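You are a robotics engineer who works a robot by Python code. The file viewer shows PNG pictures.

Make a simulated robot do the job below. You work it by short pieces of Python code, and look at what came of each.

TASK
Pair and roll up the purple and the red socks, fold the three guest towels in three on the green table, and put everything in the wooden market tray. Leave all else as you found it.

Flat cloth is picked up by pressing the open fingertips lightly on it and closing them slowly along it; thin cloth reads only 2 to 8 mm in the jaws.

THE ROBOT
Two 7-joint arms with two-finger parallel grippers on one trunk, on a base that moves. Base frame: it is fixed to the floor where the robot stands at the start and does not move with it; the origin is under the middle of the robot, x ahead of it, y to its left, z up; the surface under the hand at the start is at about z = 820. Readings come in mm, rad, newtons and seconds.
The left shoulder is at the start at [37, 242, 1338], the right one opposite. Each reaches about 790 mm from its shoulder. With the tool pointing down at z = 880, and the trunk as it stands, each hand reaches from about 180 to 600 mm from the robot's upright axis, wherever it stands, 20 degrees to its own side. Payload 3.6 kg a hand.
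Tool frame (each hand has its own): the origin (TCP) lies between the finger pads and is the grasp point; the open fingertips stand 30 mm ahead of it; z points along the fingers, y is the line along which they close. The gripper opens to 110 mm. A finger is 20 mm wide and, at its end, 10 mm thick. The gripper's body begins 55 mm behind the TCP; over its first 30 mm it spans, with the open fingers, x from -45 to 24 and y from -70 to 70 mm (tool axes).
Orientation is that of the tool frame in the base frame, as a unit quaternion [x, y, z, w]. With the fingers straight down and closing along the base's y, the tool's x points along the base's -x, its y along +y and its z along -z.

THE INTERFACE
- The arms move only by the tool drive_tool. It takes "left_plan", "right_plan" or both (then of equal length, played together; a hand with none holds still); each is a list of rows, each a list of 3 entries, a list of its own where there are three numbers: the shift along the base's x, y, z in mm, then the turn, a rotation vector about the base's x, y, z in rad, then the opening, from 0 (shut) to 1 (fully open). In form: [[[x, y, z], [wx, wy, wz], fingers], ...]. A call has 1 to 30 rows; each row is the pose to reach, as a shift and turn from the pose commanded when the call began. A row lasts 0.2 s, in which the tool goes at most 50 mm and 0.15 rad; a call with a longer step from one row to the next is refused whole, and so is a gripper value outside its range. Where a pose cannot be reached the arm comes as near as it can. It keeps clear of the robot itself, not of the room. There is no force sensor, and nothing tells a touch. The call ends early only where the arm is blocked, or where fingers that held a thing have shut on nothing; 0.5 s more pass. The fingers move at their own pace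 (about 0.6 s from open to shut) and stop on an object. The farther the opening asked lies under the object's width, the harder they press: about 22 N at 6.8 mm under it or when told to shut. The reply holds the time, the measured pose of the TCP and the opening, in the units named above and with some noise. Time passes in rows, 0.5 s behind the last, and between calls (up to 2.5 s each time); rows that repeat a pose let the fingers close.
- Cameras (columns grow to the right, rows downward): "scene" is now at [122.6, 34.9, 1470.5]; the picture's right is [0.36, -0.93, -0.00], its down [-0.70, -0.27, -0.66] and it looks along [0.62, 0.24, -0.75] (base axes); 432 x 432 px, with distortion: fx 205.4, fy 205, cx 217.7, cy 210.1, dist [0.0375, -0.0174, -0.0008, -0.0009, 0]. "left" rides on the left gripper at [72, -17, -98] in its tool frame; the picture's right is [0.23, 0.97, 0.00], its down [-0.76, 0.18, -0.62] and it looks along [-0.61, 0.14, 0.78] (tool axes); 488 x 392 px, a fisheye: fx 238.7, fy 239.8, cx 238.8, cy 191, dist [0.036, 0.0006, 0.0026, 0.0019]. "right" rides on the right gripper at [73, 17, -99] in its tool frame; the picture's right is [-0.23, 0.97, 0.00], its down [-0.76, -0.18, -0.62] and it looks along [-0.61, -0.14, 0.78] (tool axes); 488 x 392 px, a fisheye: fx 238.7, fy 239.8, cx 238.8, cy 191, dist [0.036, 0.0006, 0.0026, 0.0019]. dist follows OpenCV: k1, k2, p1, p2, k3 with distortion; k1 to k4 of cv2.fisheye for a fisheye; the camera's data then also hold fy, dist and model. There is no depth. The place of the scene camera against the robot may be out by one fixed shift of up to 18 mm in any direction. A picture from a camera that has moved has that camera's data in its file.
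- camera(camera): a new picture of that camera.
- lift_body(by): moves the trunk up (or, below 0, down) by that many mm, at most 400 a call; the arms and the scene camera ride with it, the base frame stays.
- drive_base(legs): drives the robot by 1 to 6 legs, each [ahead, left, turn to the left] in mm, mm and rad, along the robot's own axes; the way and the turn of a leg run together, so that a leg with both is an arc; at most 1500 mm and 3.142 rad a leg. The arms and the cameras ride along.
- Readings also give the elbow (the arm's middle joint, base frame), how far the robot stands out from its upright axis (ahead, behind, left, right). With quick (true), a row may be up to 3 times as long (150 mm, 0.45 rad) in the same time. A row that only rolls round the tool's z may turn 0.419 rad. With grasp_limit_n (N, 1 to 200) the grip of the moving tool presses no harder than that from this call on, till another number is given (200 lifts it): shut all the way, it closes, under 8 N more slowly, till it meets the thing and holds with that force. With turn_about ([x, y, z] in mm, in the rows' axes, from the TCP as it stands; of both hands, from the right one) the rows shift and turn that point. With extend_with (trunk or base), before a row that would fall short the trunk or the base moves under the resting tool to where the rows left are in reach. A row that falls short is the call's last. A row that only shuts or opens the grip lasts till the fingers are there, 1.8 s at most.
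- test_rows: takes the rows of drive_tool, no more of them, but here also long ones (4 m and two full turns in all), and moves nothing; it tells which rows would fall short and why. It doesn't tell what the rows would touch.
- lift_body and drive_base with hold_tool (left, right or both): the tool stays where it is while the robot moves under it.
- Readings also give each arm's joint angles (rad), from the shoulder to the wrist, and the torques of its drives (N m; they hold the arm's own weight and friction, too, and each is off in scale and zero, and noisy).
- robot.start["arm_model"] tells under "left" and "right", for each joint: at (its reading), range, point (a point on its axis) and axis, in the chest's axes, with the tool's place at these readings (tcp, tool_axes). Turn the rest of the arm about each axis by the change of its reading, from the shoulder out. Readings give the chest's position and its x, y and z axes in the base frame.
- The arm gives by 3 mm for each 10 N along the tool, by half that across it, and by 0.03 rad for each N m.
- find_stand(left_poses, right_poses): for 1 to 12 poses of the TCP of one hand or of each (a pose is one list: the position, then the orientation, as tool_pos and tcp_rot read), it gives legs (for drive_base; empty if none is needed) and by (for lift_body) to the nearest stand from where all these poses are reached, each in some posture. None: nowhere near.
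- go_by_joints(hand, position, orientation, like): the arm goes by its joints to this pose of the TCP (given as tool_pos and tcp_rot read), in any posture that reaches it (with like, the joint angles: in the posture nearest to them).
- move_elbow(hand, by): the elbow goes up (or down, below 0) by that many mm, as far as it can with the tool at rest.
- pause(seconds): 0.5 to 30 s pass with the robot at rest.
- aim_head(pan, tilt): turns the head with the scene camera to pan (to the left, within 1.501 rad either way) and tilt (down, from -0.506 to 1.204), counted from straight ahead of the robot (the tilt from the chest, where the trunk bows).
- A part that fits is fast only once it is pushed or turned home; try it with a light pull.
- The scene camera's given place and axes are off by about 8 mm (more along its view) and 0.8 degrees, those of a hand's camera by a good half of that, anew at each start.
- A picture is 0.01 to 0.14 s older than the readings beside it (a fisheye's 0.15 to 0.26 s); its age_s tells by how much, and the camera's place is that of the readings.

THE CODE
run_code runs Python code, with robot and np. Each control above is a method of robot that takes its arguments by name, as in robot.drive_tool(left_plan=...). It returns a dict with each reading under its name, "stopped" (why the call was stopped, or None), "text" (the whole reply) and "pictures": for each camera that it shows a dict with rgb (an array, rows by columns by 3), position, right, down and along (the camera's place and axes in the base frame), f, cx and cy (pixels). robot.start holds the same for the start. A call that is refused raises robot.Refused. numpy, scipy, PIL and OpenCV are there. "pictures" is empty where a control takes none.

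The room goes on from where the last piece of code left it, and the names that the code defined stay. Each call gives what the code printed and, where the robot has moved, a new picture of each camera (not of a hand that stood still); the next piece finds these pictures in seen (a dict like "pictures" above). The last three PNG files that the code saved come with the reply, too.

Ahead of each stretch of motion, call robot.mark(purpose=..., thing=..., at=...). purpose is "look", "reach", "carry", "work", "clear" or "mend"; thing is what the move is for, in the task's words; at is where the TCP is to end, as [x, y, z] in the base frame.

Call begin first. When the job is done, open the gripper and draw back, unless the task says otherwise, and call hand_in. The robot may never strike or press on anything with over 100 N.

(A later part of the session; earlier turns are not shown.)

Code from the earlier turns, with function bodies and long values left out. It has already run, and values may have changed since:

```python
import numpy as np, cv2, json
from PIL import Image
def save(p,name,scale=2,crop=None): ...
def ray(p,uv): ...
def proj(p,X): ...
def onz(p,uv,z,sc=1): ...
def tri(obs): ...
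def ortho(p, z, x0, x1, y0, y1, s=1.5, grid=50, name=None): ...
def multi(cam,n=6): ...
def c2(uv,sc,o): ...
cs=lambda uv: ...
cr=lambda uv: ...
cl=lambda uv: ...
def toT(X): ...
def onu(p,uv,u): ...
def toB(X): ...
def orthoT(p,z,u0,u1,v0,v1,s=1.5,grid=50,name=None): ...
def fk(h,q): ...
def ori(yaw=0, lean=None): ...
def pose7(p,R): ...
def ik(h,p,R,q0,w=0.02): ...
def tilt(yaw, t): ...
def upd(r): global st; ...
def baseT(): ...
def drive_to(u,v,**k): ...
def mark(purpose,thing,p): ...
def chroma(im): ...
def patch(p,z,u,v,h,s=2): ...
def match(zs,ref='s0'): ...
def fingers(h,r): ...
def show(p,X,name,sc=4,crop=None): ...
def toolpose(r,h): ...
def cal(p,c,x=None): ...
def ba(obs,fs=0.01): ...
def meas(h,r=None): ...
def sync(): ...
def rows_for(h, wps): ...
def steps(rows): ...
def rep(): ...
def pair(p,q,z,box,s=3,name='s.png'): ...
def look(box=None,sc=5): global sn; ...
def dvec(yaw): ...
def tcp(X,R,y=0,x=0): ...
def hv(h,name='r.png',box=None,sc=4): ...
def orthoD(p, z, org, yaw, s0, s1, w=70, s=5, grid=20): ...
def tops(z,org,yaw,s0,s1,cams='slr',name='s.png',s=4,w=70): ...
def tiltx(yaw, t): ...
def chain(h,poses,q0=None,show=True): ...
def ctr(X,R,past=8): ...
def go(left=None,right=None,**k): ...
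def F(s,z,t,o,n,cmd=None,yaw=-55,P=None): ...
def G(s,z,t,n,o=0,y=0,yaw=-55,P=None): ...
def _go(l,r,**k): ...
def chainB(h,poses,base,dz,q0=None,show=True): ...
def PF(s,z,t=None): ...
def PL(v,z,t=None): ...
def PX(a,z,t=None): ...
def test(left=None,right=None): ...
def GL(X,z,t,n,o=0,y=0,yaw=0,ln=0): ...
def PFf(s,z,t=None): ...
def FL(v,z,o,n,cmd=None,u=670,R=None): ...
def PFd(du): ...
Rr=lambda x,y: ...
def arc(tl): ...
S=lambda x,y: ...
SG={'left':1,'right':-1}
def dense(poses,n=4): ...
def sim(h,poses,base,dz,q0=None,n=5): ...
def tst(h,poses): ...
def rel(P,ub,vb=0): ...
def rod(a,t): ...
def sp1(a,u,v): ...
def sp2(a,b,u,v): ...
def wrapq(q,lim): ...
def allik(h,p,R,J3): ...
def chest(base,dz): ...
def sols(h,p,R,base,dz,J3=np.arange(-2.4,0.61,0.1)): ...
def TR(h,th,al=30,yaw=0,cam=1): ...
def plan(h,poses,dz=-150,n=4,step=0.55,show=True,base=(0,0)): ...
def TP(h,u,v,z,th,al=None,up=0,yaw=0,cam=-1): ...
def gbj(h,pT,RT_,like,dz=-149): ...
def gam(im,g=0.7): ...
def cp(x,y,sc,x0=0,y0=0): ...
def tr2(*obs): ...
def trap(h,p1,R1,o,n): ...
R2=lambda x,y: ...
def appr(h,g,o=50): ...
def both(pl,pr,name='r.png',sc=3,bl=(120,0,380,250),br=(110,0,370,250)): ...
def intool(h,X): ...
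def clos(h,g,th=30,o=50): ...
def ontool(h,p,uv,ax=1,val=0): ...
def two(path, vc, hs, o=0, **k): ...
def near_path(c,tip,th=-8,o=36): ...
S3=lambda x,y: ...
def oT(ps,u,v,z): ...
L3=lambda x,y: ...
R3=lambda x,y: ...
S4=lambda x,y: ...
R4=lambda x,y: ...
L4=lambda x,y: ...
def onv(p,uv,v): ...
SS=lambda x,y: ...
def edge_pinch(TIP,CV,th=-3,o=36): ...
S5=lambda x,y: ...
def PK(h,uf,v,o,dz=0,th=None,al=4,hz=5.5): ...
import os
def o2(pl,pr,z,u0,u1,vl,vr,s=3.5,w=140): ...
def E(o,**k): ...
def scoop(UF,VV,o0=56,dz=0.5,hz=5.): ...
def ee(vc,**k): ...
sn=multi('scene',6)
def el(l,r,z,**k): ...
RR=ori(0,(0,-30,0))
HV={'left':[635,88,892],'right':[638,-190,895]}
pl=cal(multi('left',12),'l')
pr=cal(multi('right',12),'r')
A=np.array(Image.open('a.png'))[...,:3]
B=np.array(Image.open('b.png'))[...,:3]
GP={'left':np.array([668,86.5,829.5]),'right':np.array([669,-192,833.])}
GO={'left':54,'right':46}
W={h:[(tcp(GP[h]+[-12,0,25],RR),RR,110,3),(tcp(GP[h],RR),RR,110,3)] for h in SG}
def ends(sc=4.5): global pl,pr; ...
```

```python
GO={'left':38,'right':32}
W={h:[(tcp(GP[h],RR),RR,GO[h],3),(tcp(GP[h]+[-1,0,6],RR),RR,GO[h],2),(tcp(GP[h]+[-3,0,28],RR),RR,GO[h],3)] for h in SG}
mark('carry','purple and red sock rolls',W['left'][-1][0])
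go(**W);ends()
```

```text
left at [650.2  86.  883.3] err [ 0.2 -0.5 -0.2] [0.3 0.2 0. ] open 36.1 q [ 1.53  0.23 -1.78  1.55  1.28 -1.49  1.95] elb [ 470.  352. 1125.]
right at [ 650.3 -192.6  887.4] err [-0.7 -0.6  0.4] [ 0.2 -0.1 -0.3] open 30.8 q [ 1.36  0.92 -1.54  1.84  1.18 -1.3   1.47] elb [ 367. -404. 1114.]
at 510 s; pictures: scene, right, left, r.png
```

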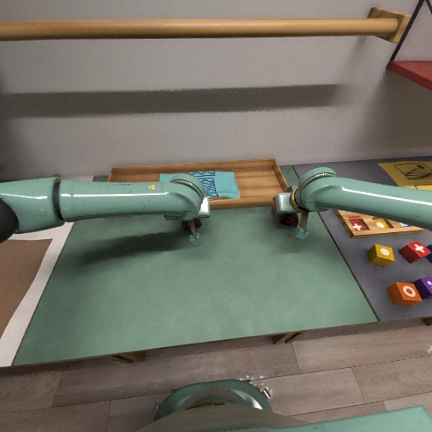

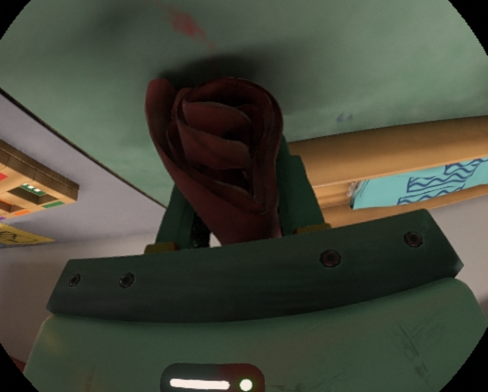

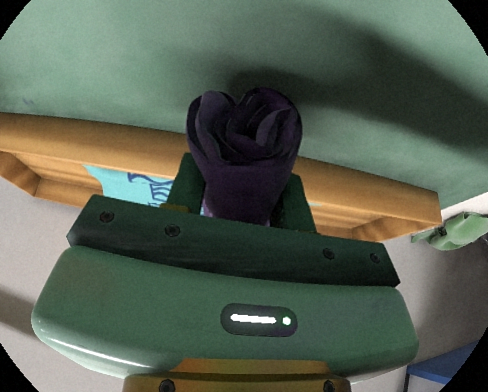

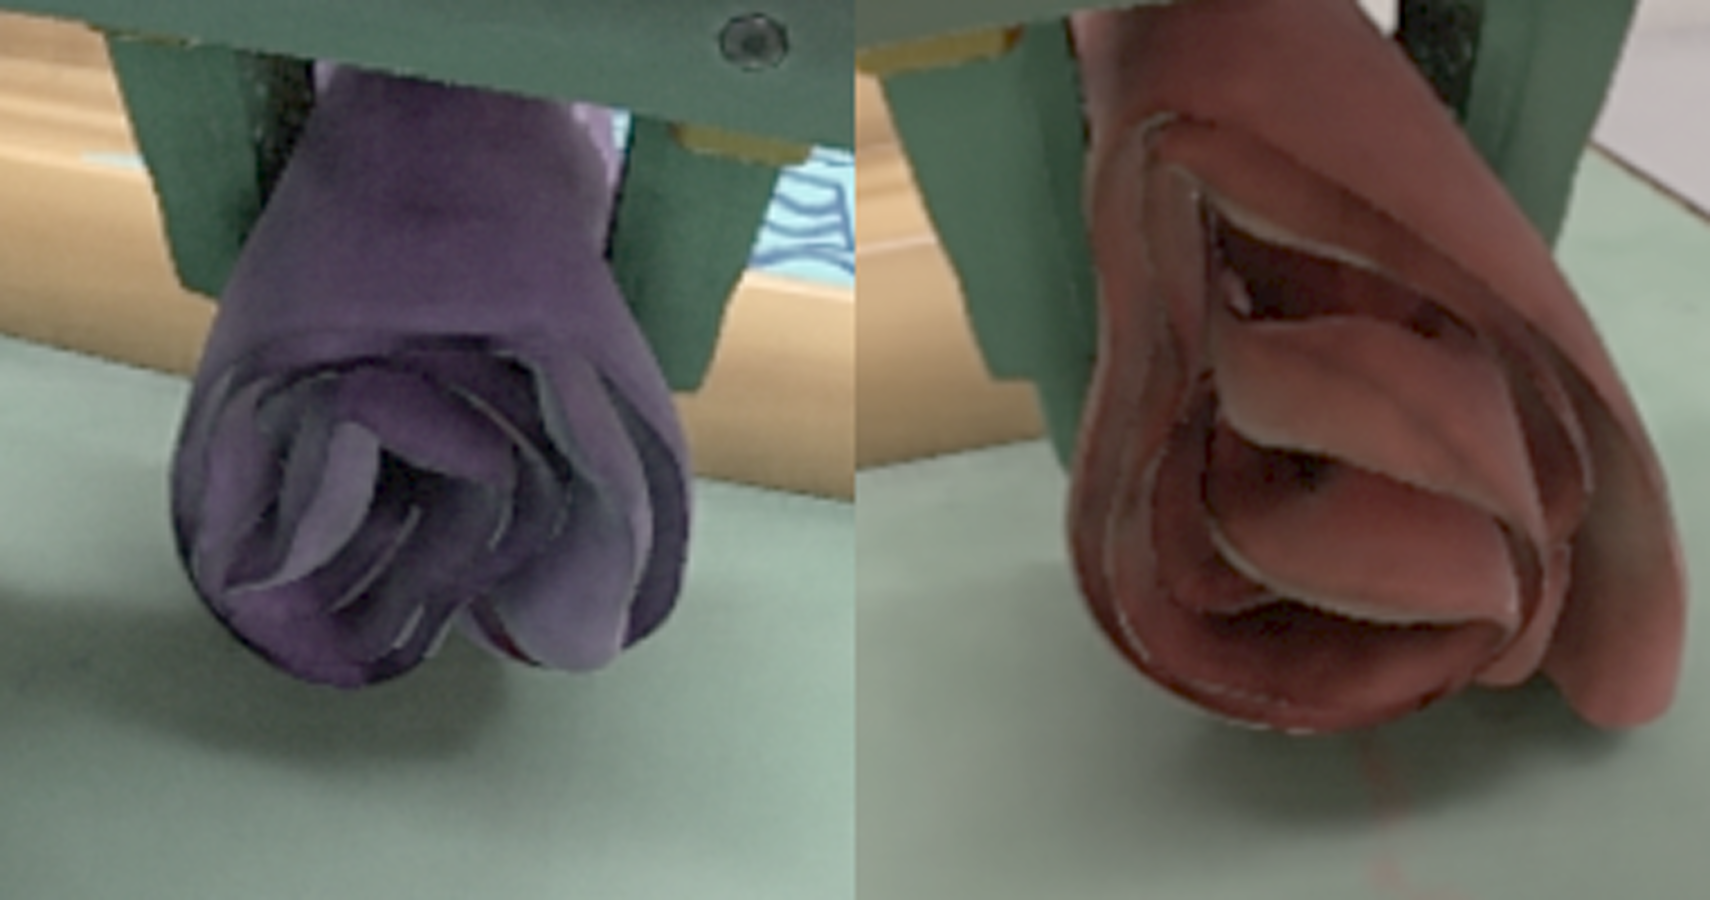

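```python
PL={'left':[([668,98,895],2),([715,180,918],3),([790,280,908],3),([816,304,876],3),([817,296,855],2),([817,278,840],3)],
    'right':[([670,-190,899],2),([722,-172,921],3),([797,-143,911],3),([823,-134,880],3),([824,-146,859],2),([824,-168,844],3)]}
W={h:[(tcp(X,RR),RR,GO[h],n) for X,n in PL[h]] for h in SG}
mark('carry','purple and red sock rolls',W['left'][-1][0])
go(**W);ends()
look((90,120,320,240),6)
```

```text
left at [802.  278.1 866.1] err [0.  0.1 0.1] [ 0.1  0.  -0. ] open 36.1 q [ 1.45  0.39 -1.62  0.93  1.39 -1.03  1.  ] elb [ 456.  400. 1109.]
right at [ 808.5 -168.3  870.5] err [-0.5 -0.3  0.5] [ 0.1  0.  -0.1] open 30.8 q [ 1.39  0.41 -1.45  0.89  1.35 -1.08  0.9 ] elb [ 450. -273. 1097.]
at 514 s; pictures: scene, right, left, r.png, s.png
```

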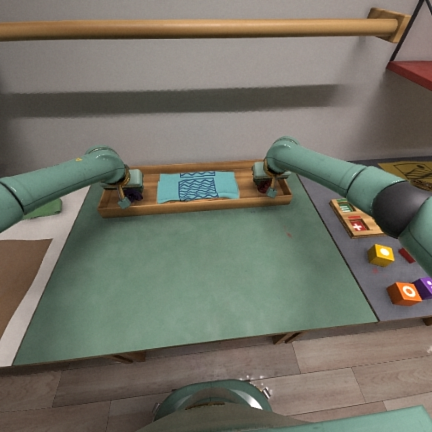

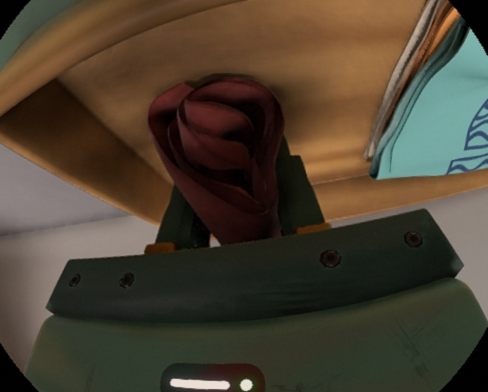

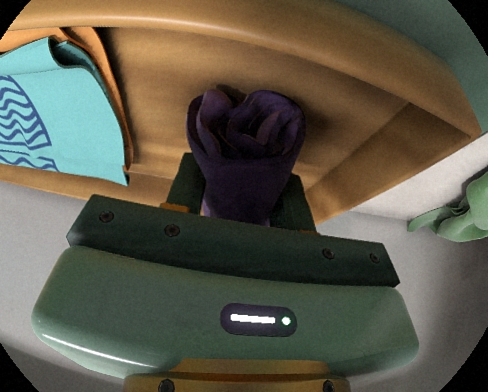

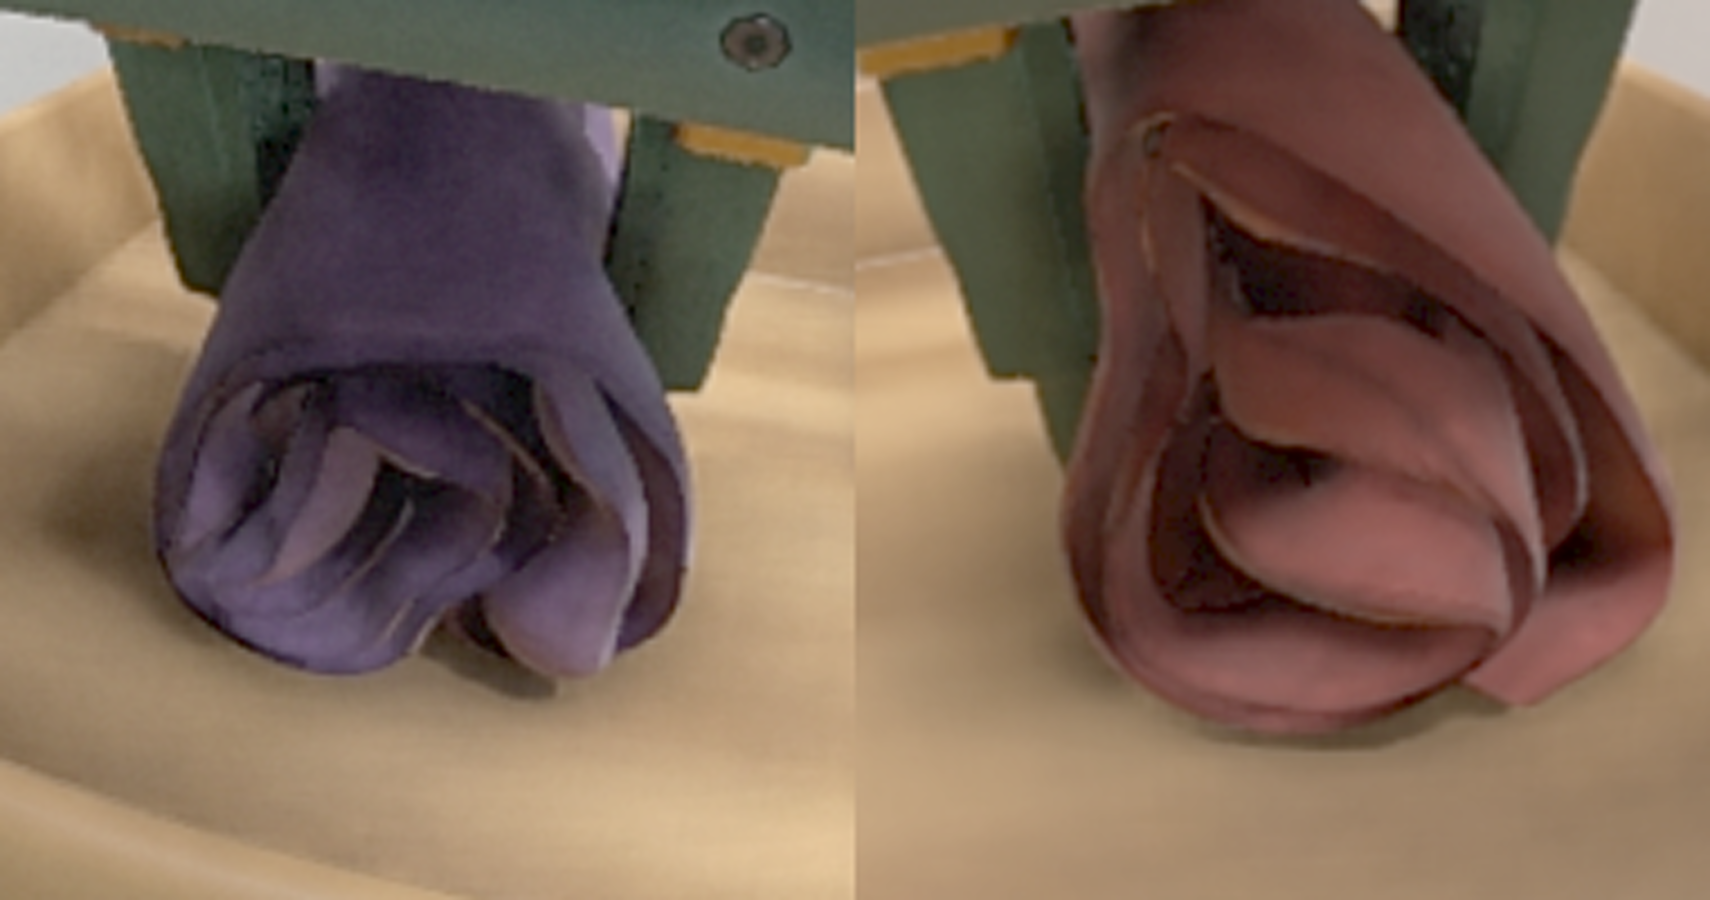

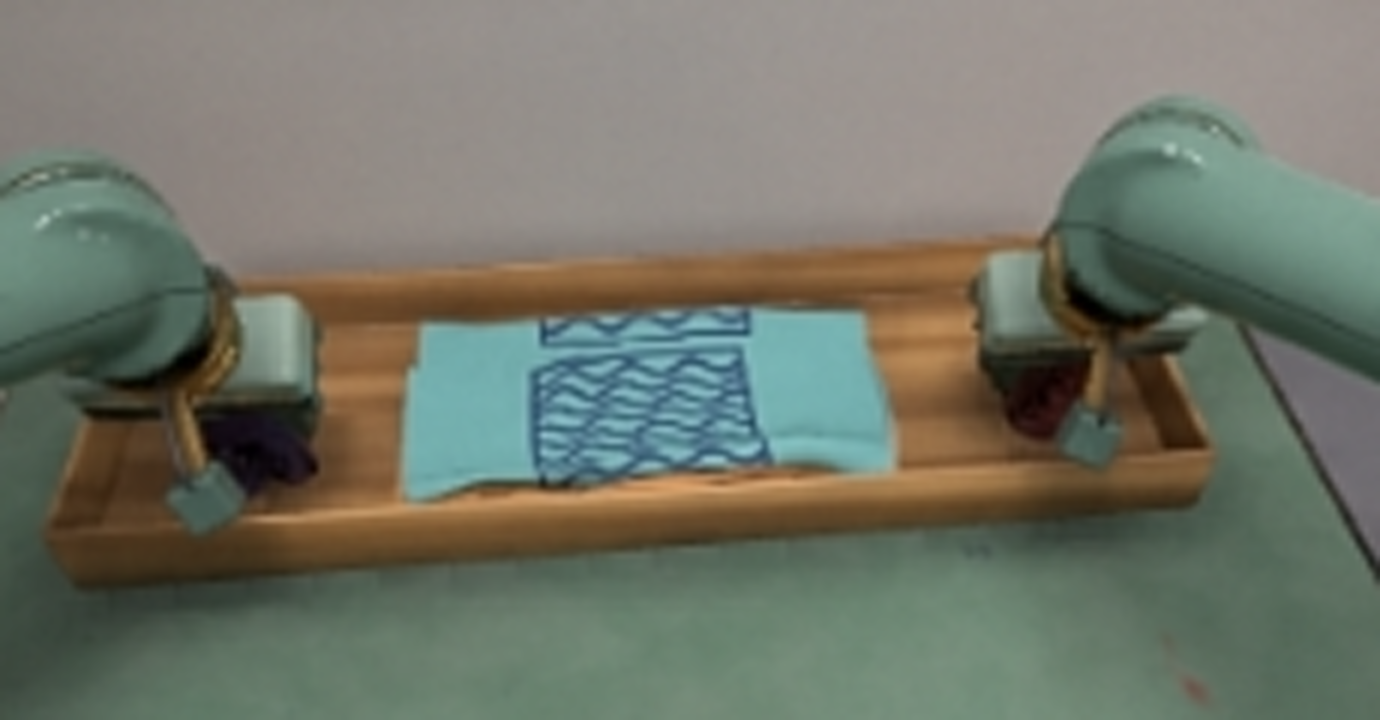

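```python
W={'left':[(tcp([817,277,837],RR),RR,42,1),(tcp([817,272,837],RR),RR,84,6)],'right':[(tcp([824,-170,841],RR),RR,36,1),(tcp([824,-177,841],RR),RR,78,6)]}
mark('clear','purple and red sock rolls',W['left'][-1][0])
go(**W);ends()
save(np.hstack([gam(pl['rgb'][::-1,::-1][130:],0.7),gam(pr['rgb'][::-1,::-1][130:],0.6)]),'l.png',1.8)
```

```text
left at [801.8 272.3 862.5] err [-0.2  0.3 -0.5] [ 0.1  0.2 -0. ] open 84.3 q [ 1.45  0.37 -1.62  0.91  1.38 -1.03  1.  ] elb [ 457.  395. 1107.]
right at [ 809.1 -177.1  867.8] err [ 0.1 -0.1  0.8] [ 0.   0.2 -0.1] open 77.8 q [ 1.39  0.42 -1.44  0.87  1.36 -1.07  0.86] elb [ 449. -275. 1096.]
at 517 s; pictures: scene, right, left, r.png, l.png
```

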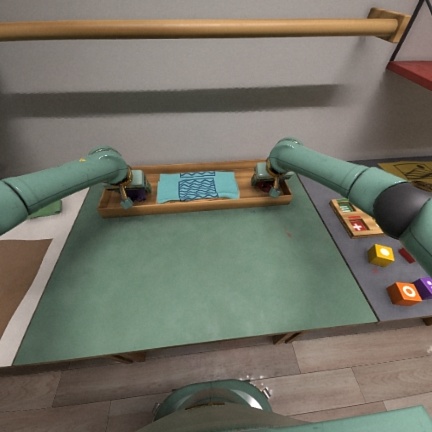

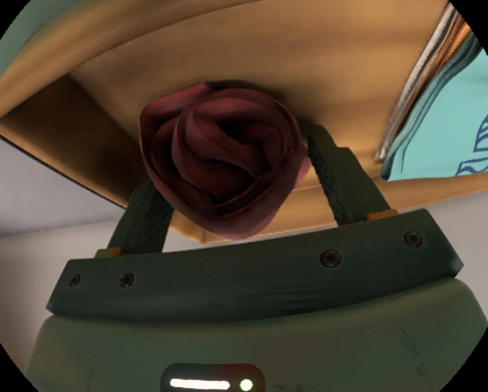

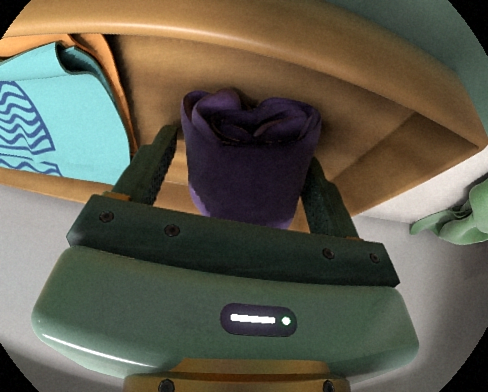

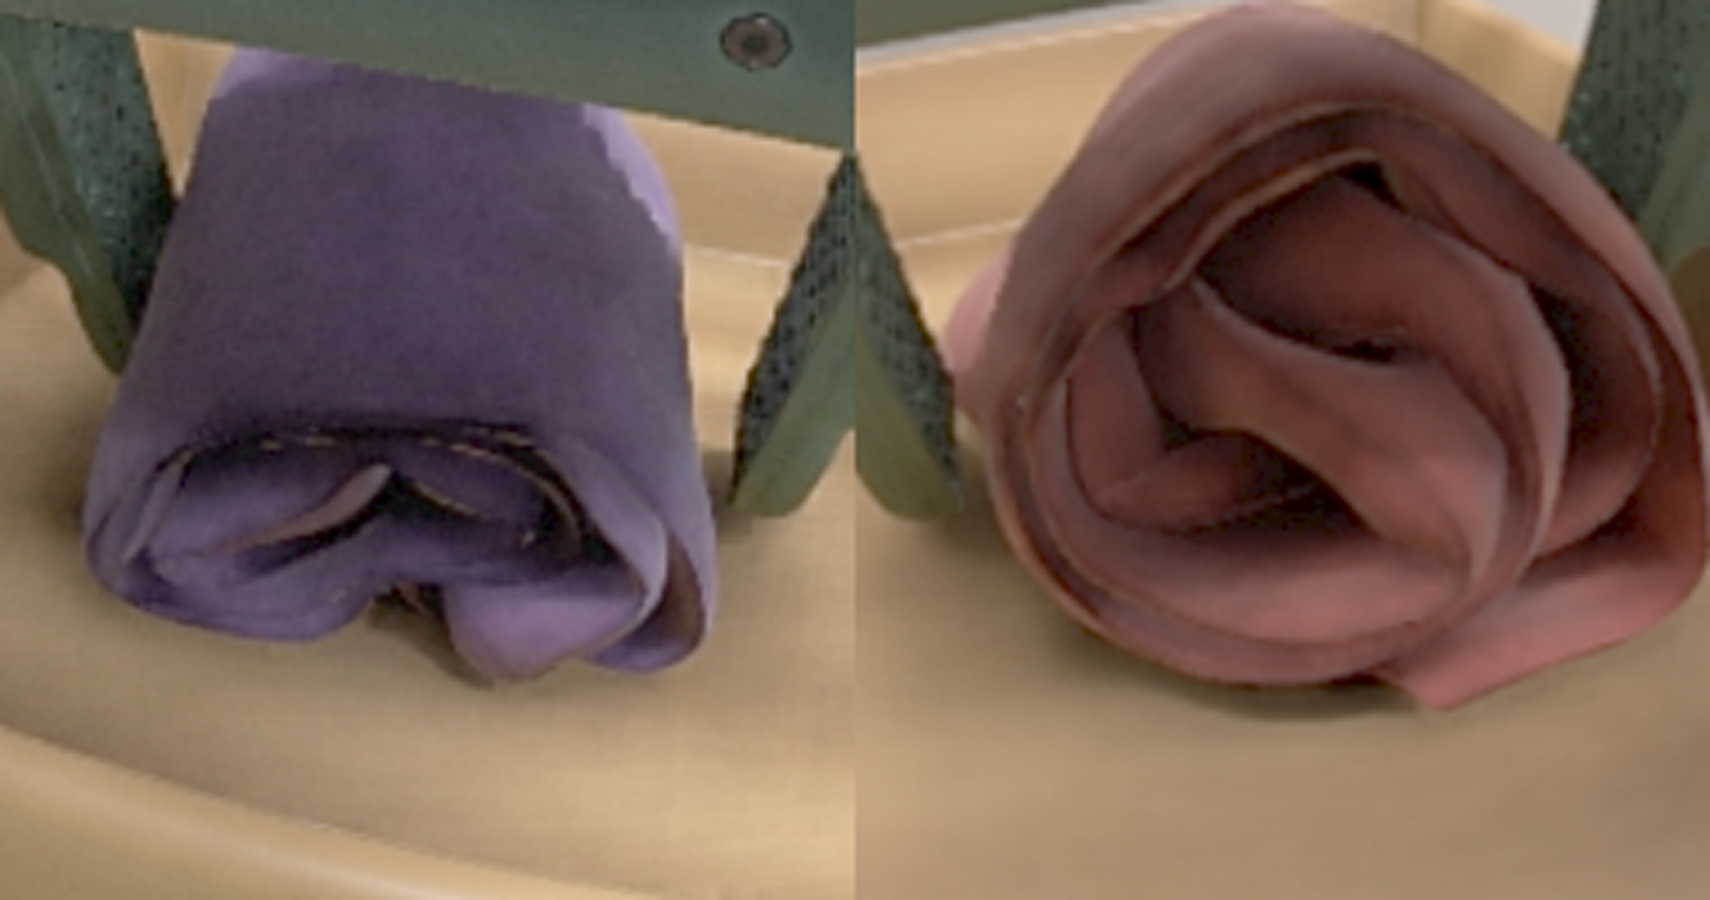

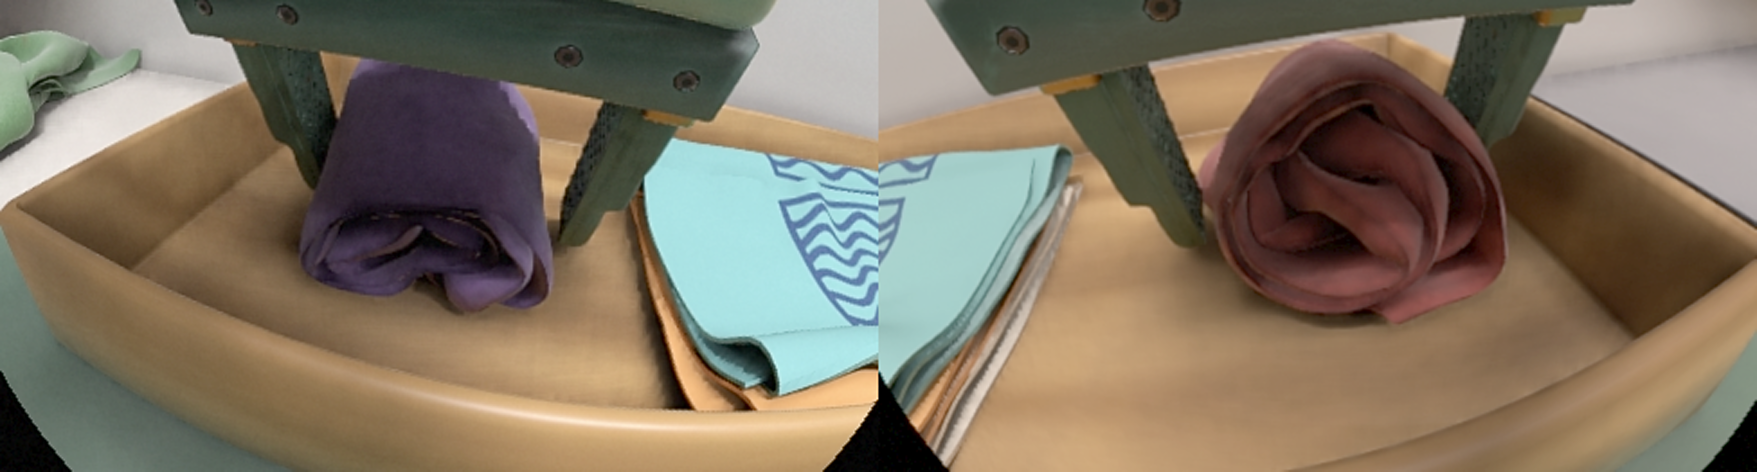

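```python
W={'left':[(tcp([816,276,840],RR),RR,96,1),(tcp([803,276,872],RR),RR,102,2),(tcp([760,262,935],RR),RR,100,4)],
   'right':[(tcp([823,-176,844],RR),RR,86,1),(tcp([810,-175,876],RR),RR,94,2),(tcp([765,-160,940],RR),RR,100,4)]}
mark('clear','purple and red sock rolls',W['left'][-1][0])
go(**W)
pl=cal(multi('left',6),'l');pr=cal(multi('right',6),'r')
save(np.hstack([gam(pl['rgb'][::-1,::-1][150:],0.75),gam(pr['rgb'][::-1,::-1][150:],0.6)]),'l.png',1.8)
look((90,140,310,230),7.5)
ps=cal(sn,'s');orthoT(ps,848,690,940,-270,390,2.4,20,'o.png')
```

```text
left at [745.1 261.7 961.1] err [ 0.1 -0.3  0.1] [ 0.1  0.2 -0. ] open 99.3 q [ 1.64  0.59 -1.65  1.44  1.46 -1.32  1.35] elb [ 441.  459. 1164.]
right at [ 749.7 -161.   966.7] err [-0.3 -1.   0.7] [ 0.   0.  -0.1] open 99.8 q [ 1.54  0.66 -1.48  1.44  1.44 -1.4   1.26] elb [ 428. -342. 1145.]
at 519 s; pictures: scene, right, left, l.png, s.png, o.png
```

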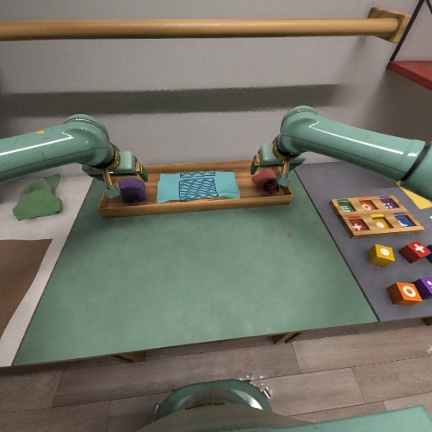

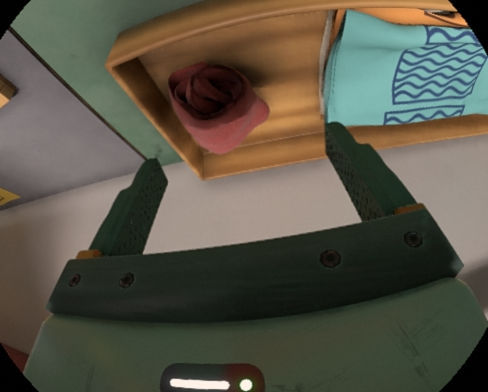

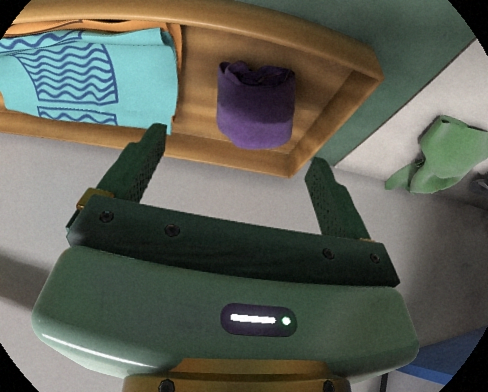

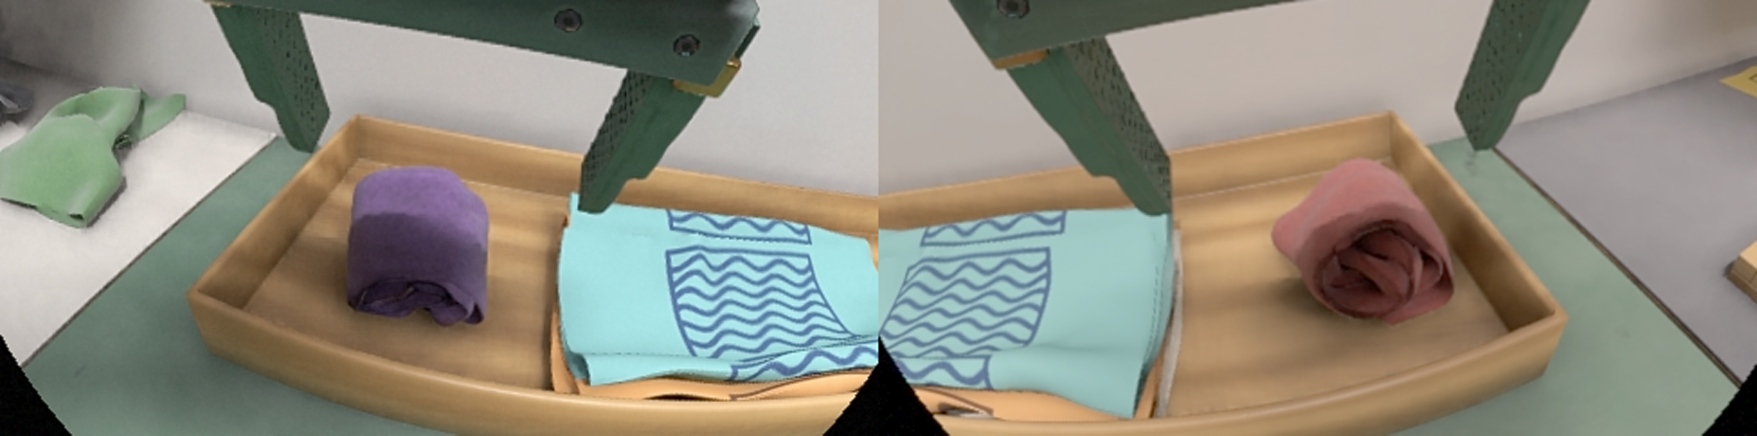

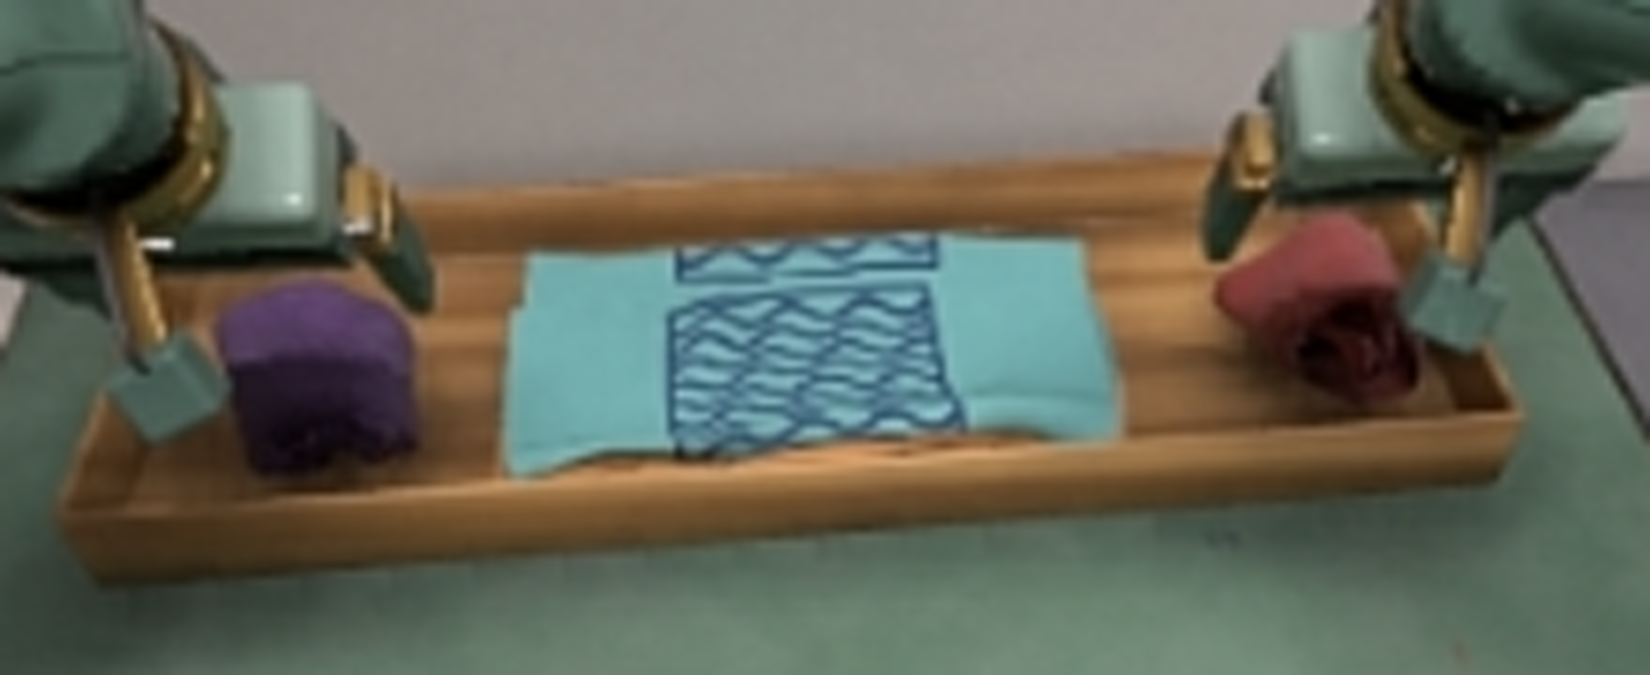

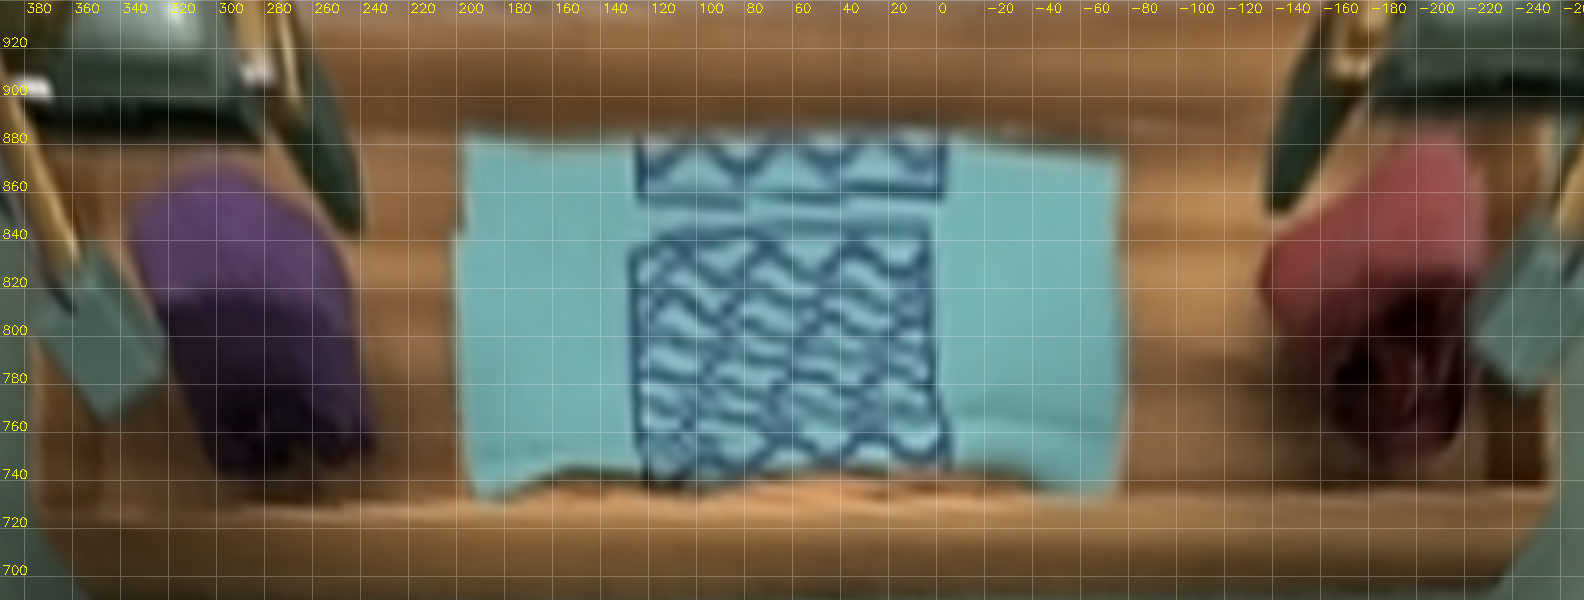

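```python
pA=pl
W={'left':[(tcp([765,240,930],RR),RR,100,1),(tcp([780,135,897],RR),RR,100,4),(tcp([786,112,876],RR),RR,100,3)],
   'right':[(tcp([750,-162,946],RR),RR,100,1),(tcp([665,-175,975],RR),RR,100,4),(tcp([635,-180,985],RR),RR,100,3)]}
mark('reach','teal guest towel',W['left'][-1][0])
go(**W)
pB=cal(multi('left',8),'l')
save(gam(pA['rgb'][0:160,0:240],0.8),'l.png',5);save(gam(pB['rgb'][0:220,70:420],0.75),'r.png',4)
```

```text
left at [771.2 112.1 902.1] err [0.2 0.1 0.1] [ 0.   0.3 -0.1] open 99.3 q [ 1.53  0.1  -1.67  0.96  1.38 -1.25  1.39] elb [ 475.  311. 1128.]
right at [ 619.3 -180.5 1012. ] err [-0.7 -0.5  1. ] [-0.1  0.1 -0.2] open 99.8 q [ 1.62  0.99 -1.48  2.07  1.54 -1.62  1.61] elb [ 362. -420. 1171.]
at 521 s; pictures: scene, right, left, l.png, r.png
```

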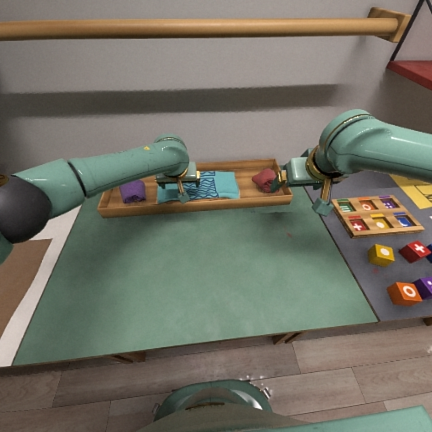

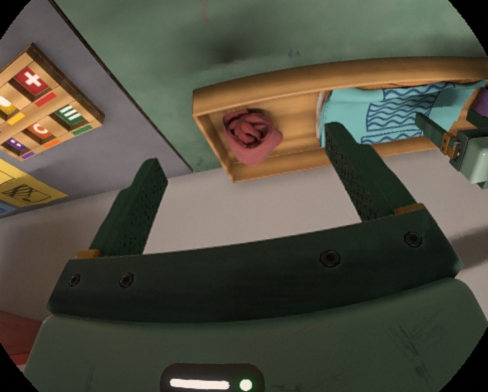

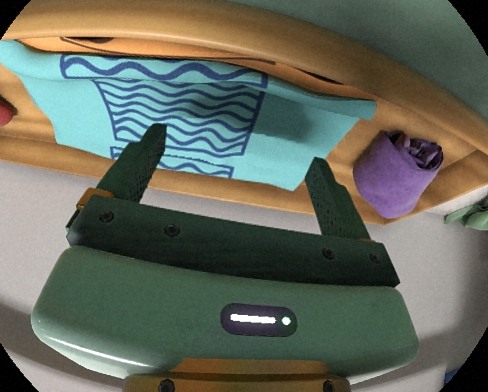

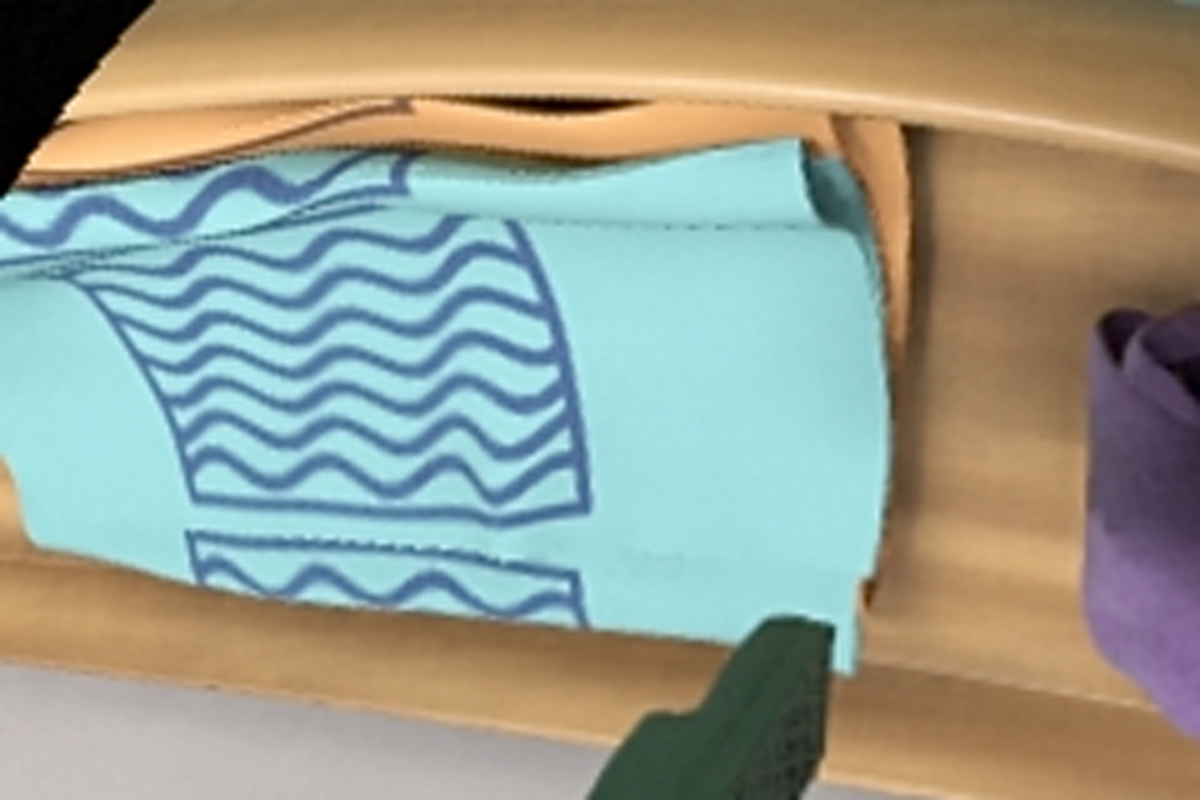

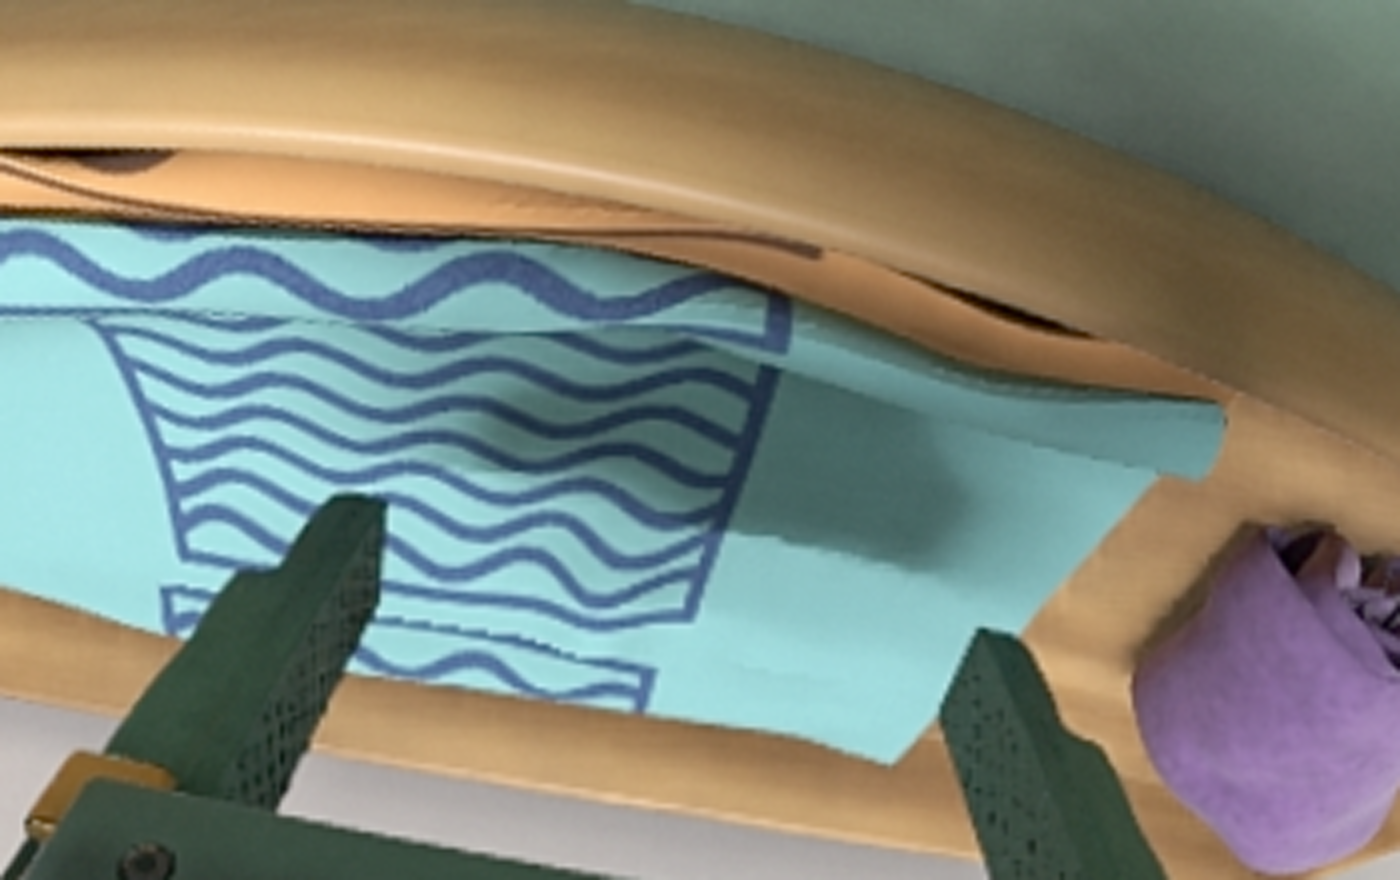

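```python
for nm,a,b_ in [('printFL',(590,510),(692,620)),('printFR',(193,498),(182,558)),('innerL',(575,573),(655,672)),('innerR',(190,533),(163,591)),('ridge',(405,192),(787,350)),('cornerFL',(855,675),(893,765)),('cornerNL',(803,140),(1225,403))]:
    print(nm,tr2((pA,cp(*a,5)),(pB,cp(*b_,4,70,0))))
def patch(p,u,v,z,r=12):
    U,V=np.meshgrid(np.arange(-r,r+.1,.75)+u,np.arange(-r,r+.1,.75)+v)
    X=np.c_[U.ravel(),V.ravel(),np.full(U.size,z)];uv=np.array(proj(p,np.array([toB(x) for x in X]))).astype(np.float32)
    return cv2.remap(p['rgb'][...,1].astype(np.float32),uv[:,0].reshape(U.shape),uv[:,1].reshape(U.shape),cv2.INTER_LINEAR)
def height(p,q,u,v,zs=np.arange(834,866,1.)):
    c=[np.corrcoef(patch(p,u,v,z).ravel(),patch(q,u,v,z).ravel())[0,1] for z in zs];k=int(np.argmax(c));return zs[k],round(c[k],2)
for u in(780,795,810): print(u,[height(pA,pB,u,v) for v in(115,90,60,30)])
```

```text
printFL (array([843., 122., 845.]), [1.3, 1.3])
printFR (array([848.,  -2., 850.]), [1.1, 1.1])
innerL (array([858., 117., 852.]), [1.4, 1.4])
innerR (array([862., -10., 852.]), [0.7, 0.7])
ridge (array([741., 115., 861.]), [1.3, 1.3])
cornerFL (array([881., 188., 854.]), [1.5, 1.5])
cornerNL (array([733., 184., 850.]), [1.5, 1.5])
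780 [(np.float64(837.0), np.float64(0.25)), (np.float64(834.0), np.float64(0.28)), (np.float64(834.0), np.float64(0.31)), (np.float64(849.0), np.float64(0.07))]
795 [(np.float64(837.0), np.float64(0.2)), (np.float64(834.0), np.float64(0.2)), (np.float64(834.0), np.float64(0.21)), (np.float64(834.0), np.float64(-0.03))]
810 [(np.float64(837.0), np.float64(0.25)), (np.float64(848.0), np.float64(0.21)), (np.float64(834.0), np.float64(0.09)), (np.float64(853.0), np.float64(-0.0))]
at 521 s; pictures: none, as the robot has not moved
```

```python
orthoT(pA,843,720,900,-20,200,3.6,20,'a.png');orthoT(pB,843,720,900,-20,200,3.6,20,'b.png')
A=np.array(Image.open('a.png'))[...,:3];B=np.array(Image.open('b.png'))[...,:3]
save(np.hstack([A,B]),'o.png',1.0);os.remove('a.png');os.remove('b.png')
def height(p,q,u,v,zs=np.arange(834,860,1.)):
    best=[]
    for z in zs:
        a=patch(p,u,v,z).ravel()
        for du in(-4,-3,-2,-1,0,1,2,3,4): best.append((np.corrcoef(a,patch(q,u+du,v,z).ravel())[0,1],z,du))
    c,z,du=max(best);return float(z),du,float(round(c,2))
for u in(780,800,820): print(u,[height(pA,pB,u,v) for v in(115,85,55)])
```

```text
780 [(837.0, -3, 0.92), (836.0, -3, 0.51), (841.0, -4, 0.78)]
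800 [(837.0, -4, 0.93), (837.0, -4, 0.88), (839.0, -4, 0.92)]
820 [(841.0, -4, 0.64), (838.0, -4, 0.78), (838.0, -4, 0.85)]
at 521 s; pictures: o.png
```

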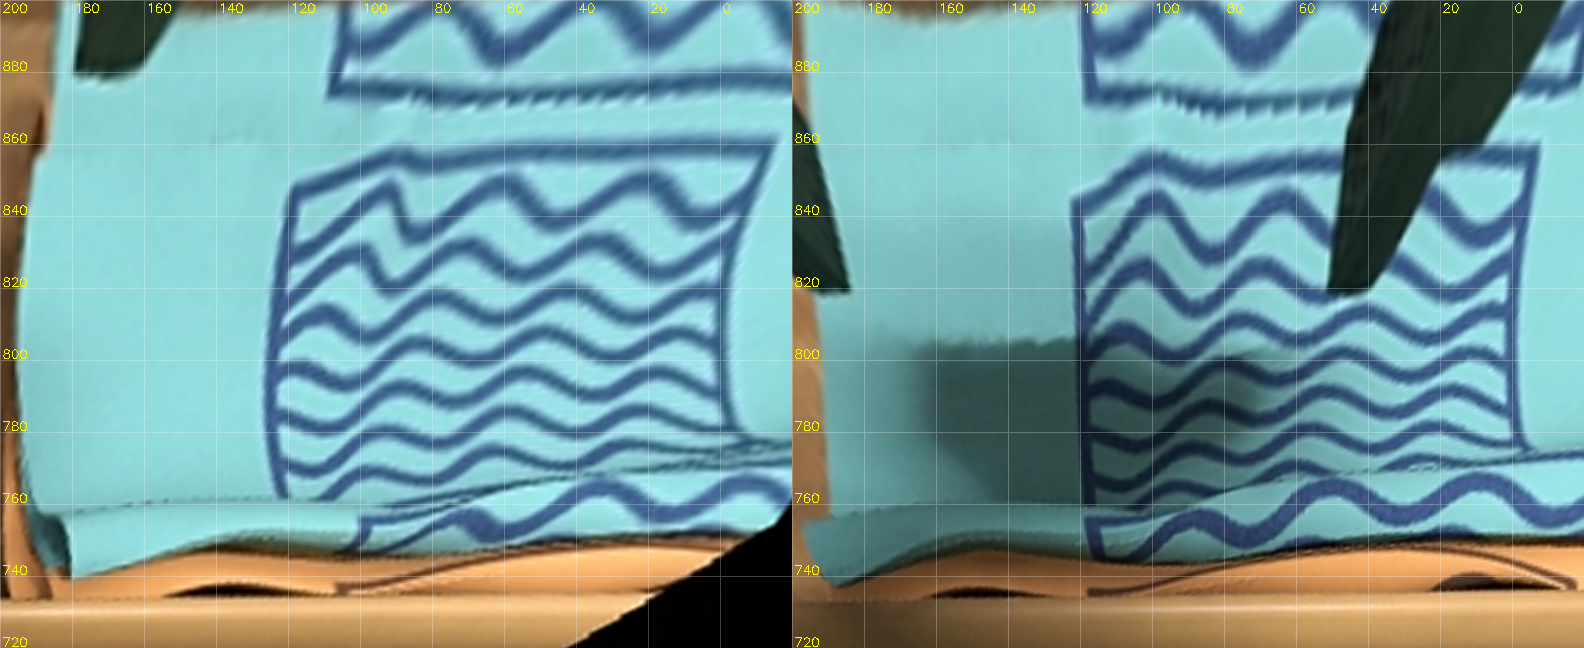

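```python
W={'left':[(tcp([797,112,853],RR),RR,100,2),(tcp([802,112,843],RR),RR,100,2),(tcp([811,112,843],RR),RR,100,2)]}
mark('work','teal guest towel',W['left'][-1][0])
go(**W)
pC=cal(multi('left',8),'l')
def cmp(p,q,z=843):
    orthoT(p,z,720,910,-40,210,3.2,20,'a.png');orthoT(q,z,720,910,-40,210,3.2,20,'b.png')
    A=np.array(Image.open('a.png'))[...,:3];B=np.array(Image.open('b.png'))[...,:3]
    save(np.hstack([A,B]),'o.png',1.0);os.remove('a.png');os.remove('b.png')
pr0=cal(multi('right',8),'r')
save(gam(pC['rgb'][0:220,20:440],0.75),'r.png',3.6)
cmp(pB,pC,848)
```

```text
left at [795.2 111.8 868.9] err [-0.8 -0.2 -0.1] [ 0.   0.1 -0.1] open 99.3 q [ 1.46 -0.04 -1.64  0.63  1.37 -1.11  1.16] elb [ 466.  268. 1106.]
right at [ 619.5 -180.5 1011.8] err [-0.5 -0.5  0.8] [-0.1  0.3 -0.1] open 99.8 q [ 1.62  0.99 -1.49  2.07  1.54 -1.62  1.61] elb [ 362. -420. 1171.]
at 523 s; pictures: scene, left, r.png, o.png
```

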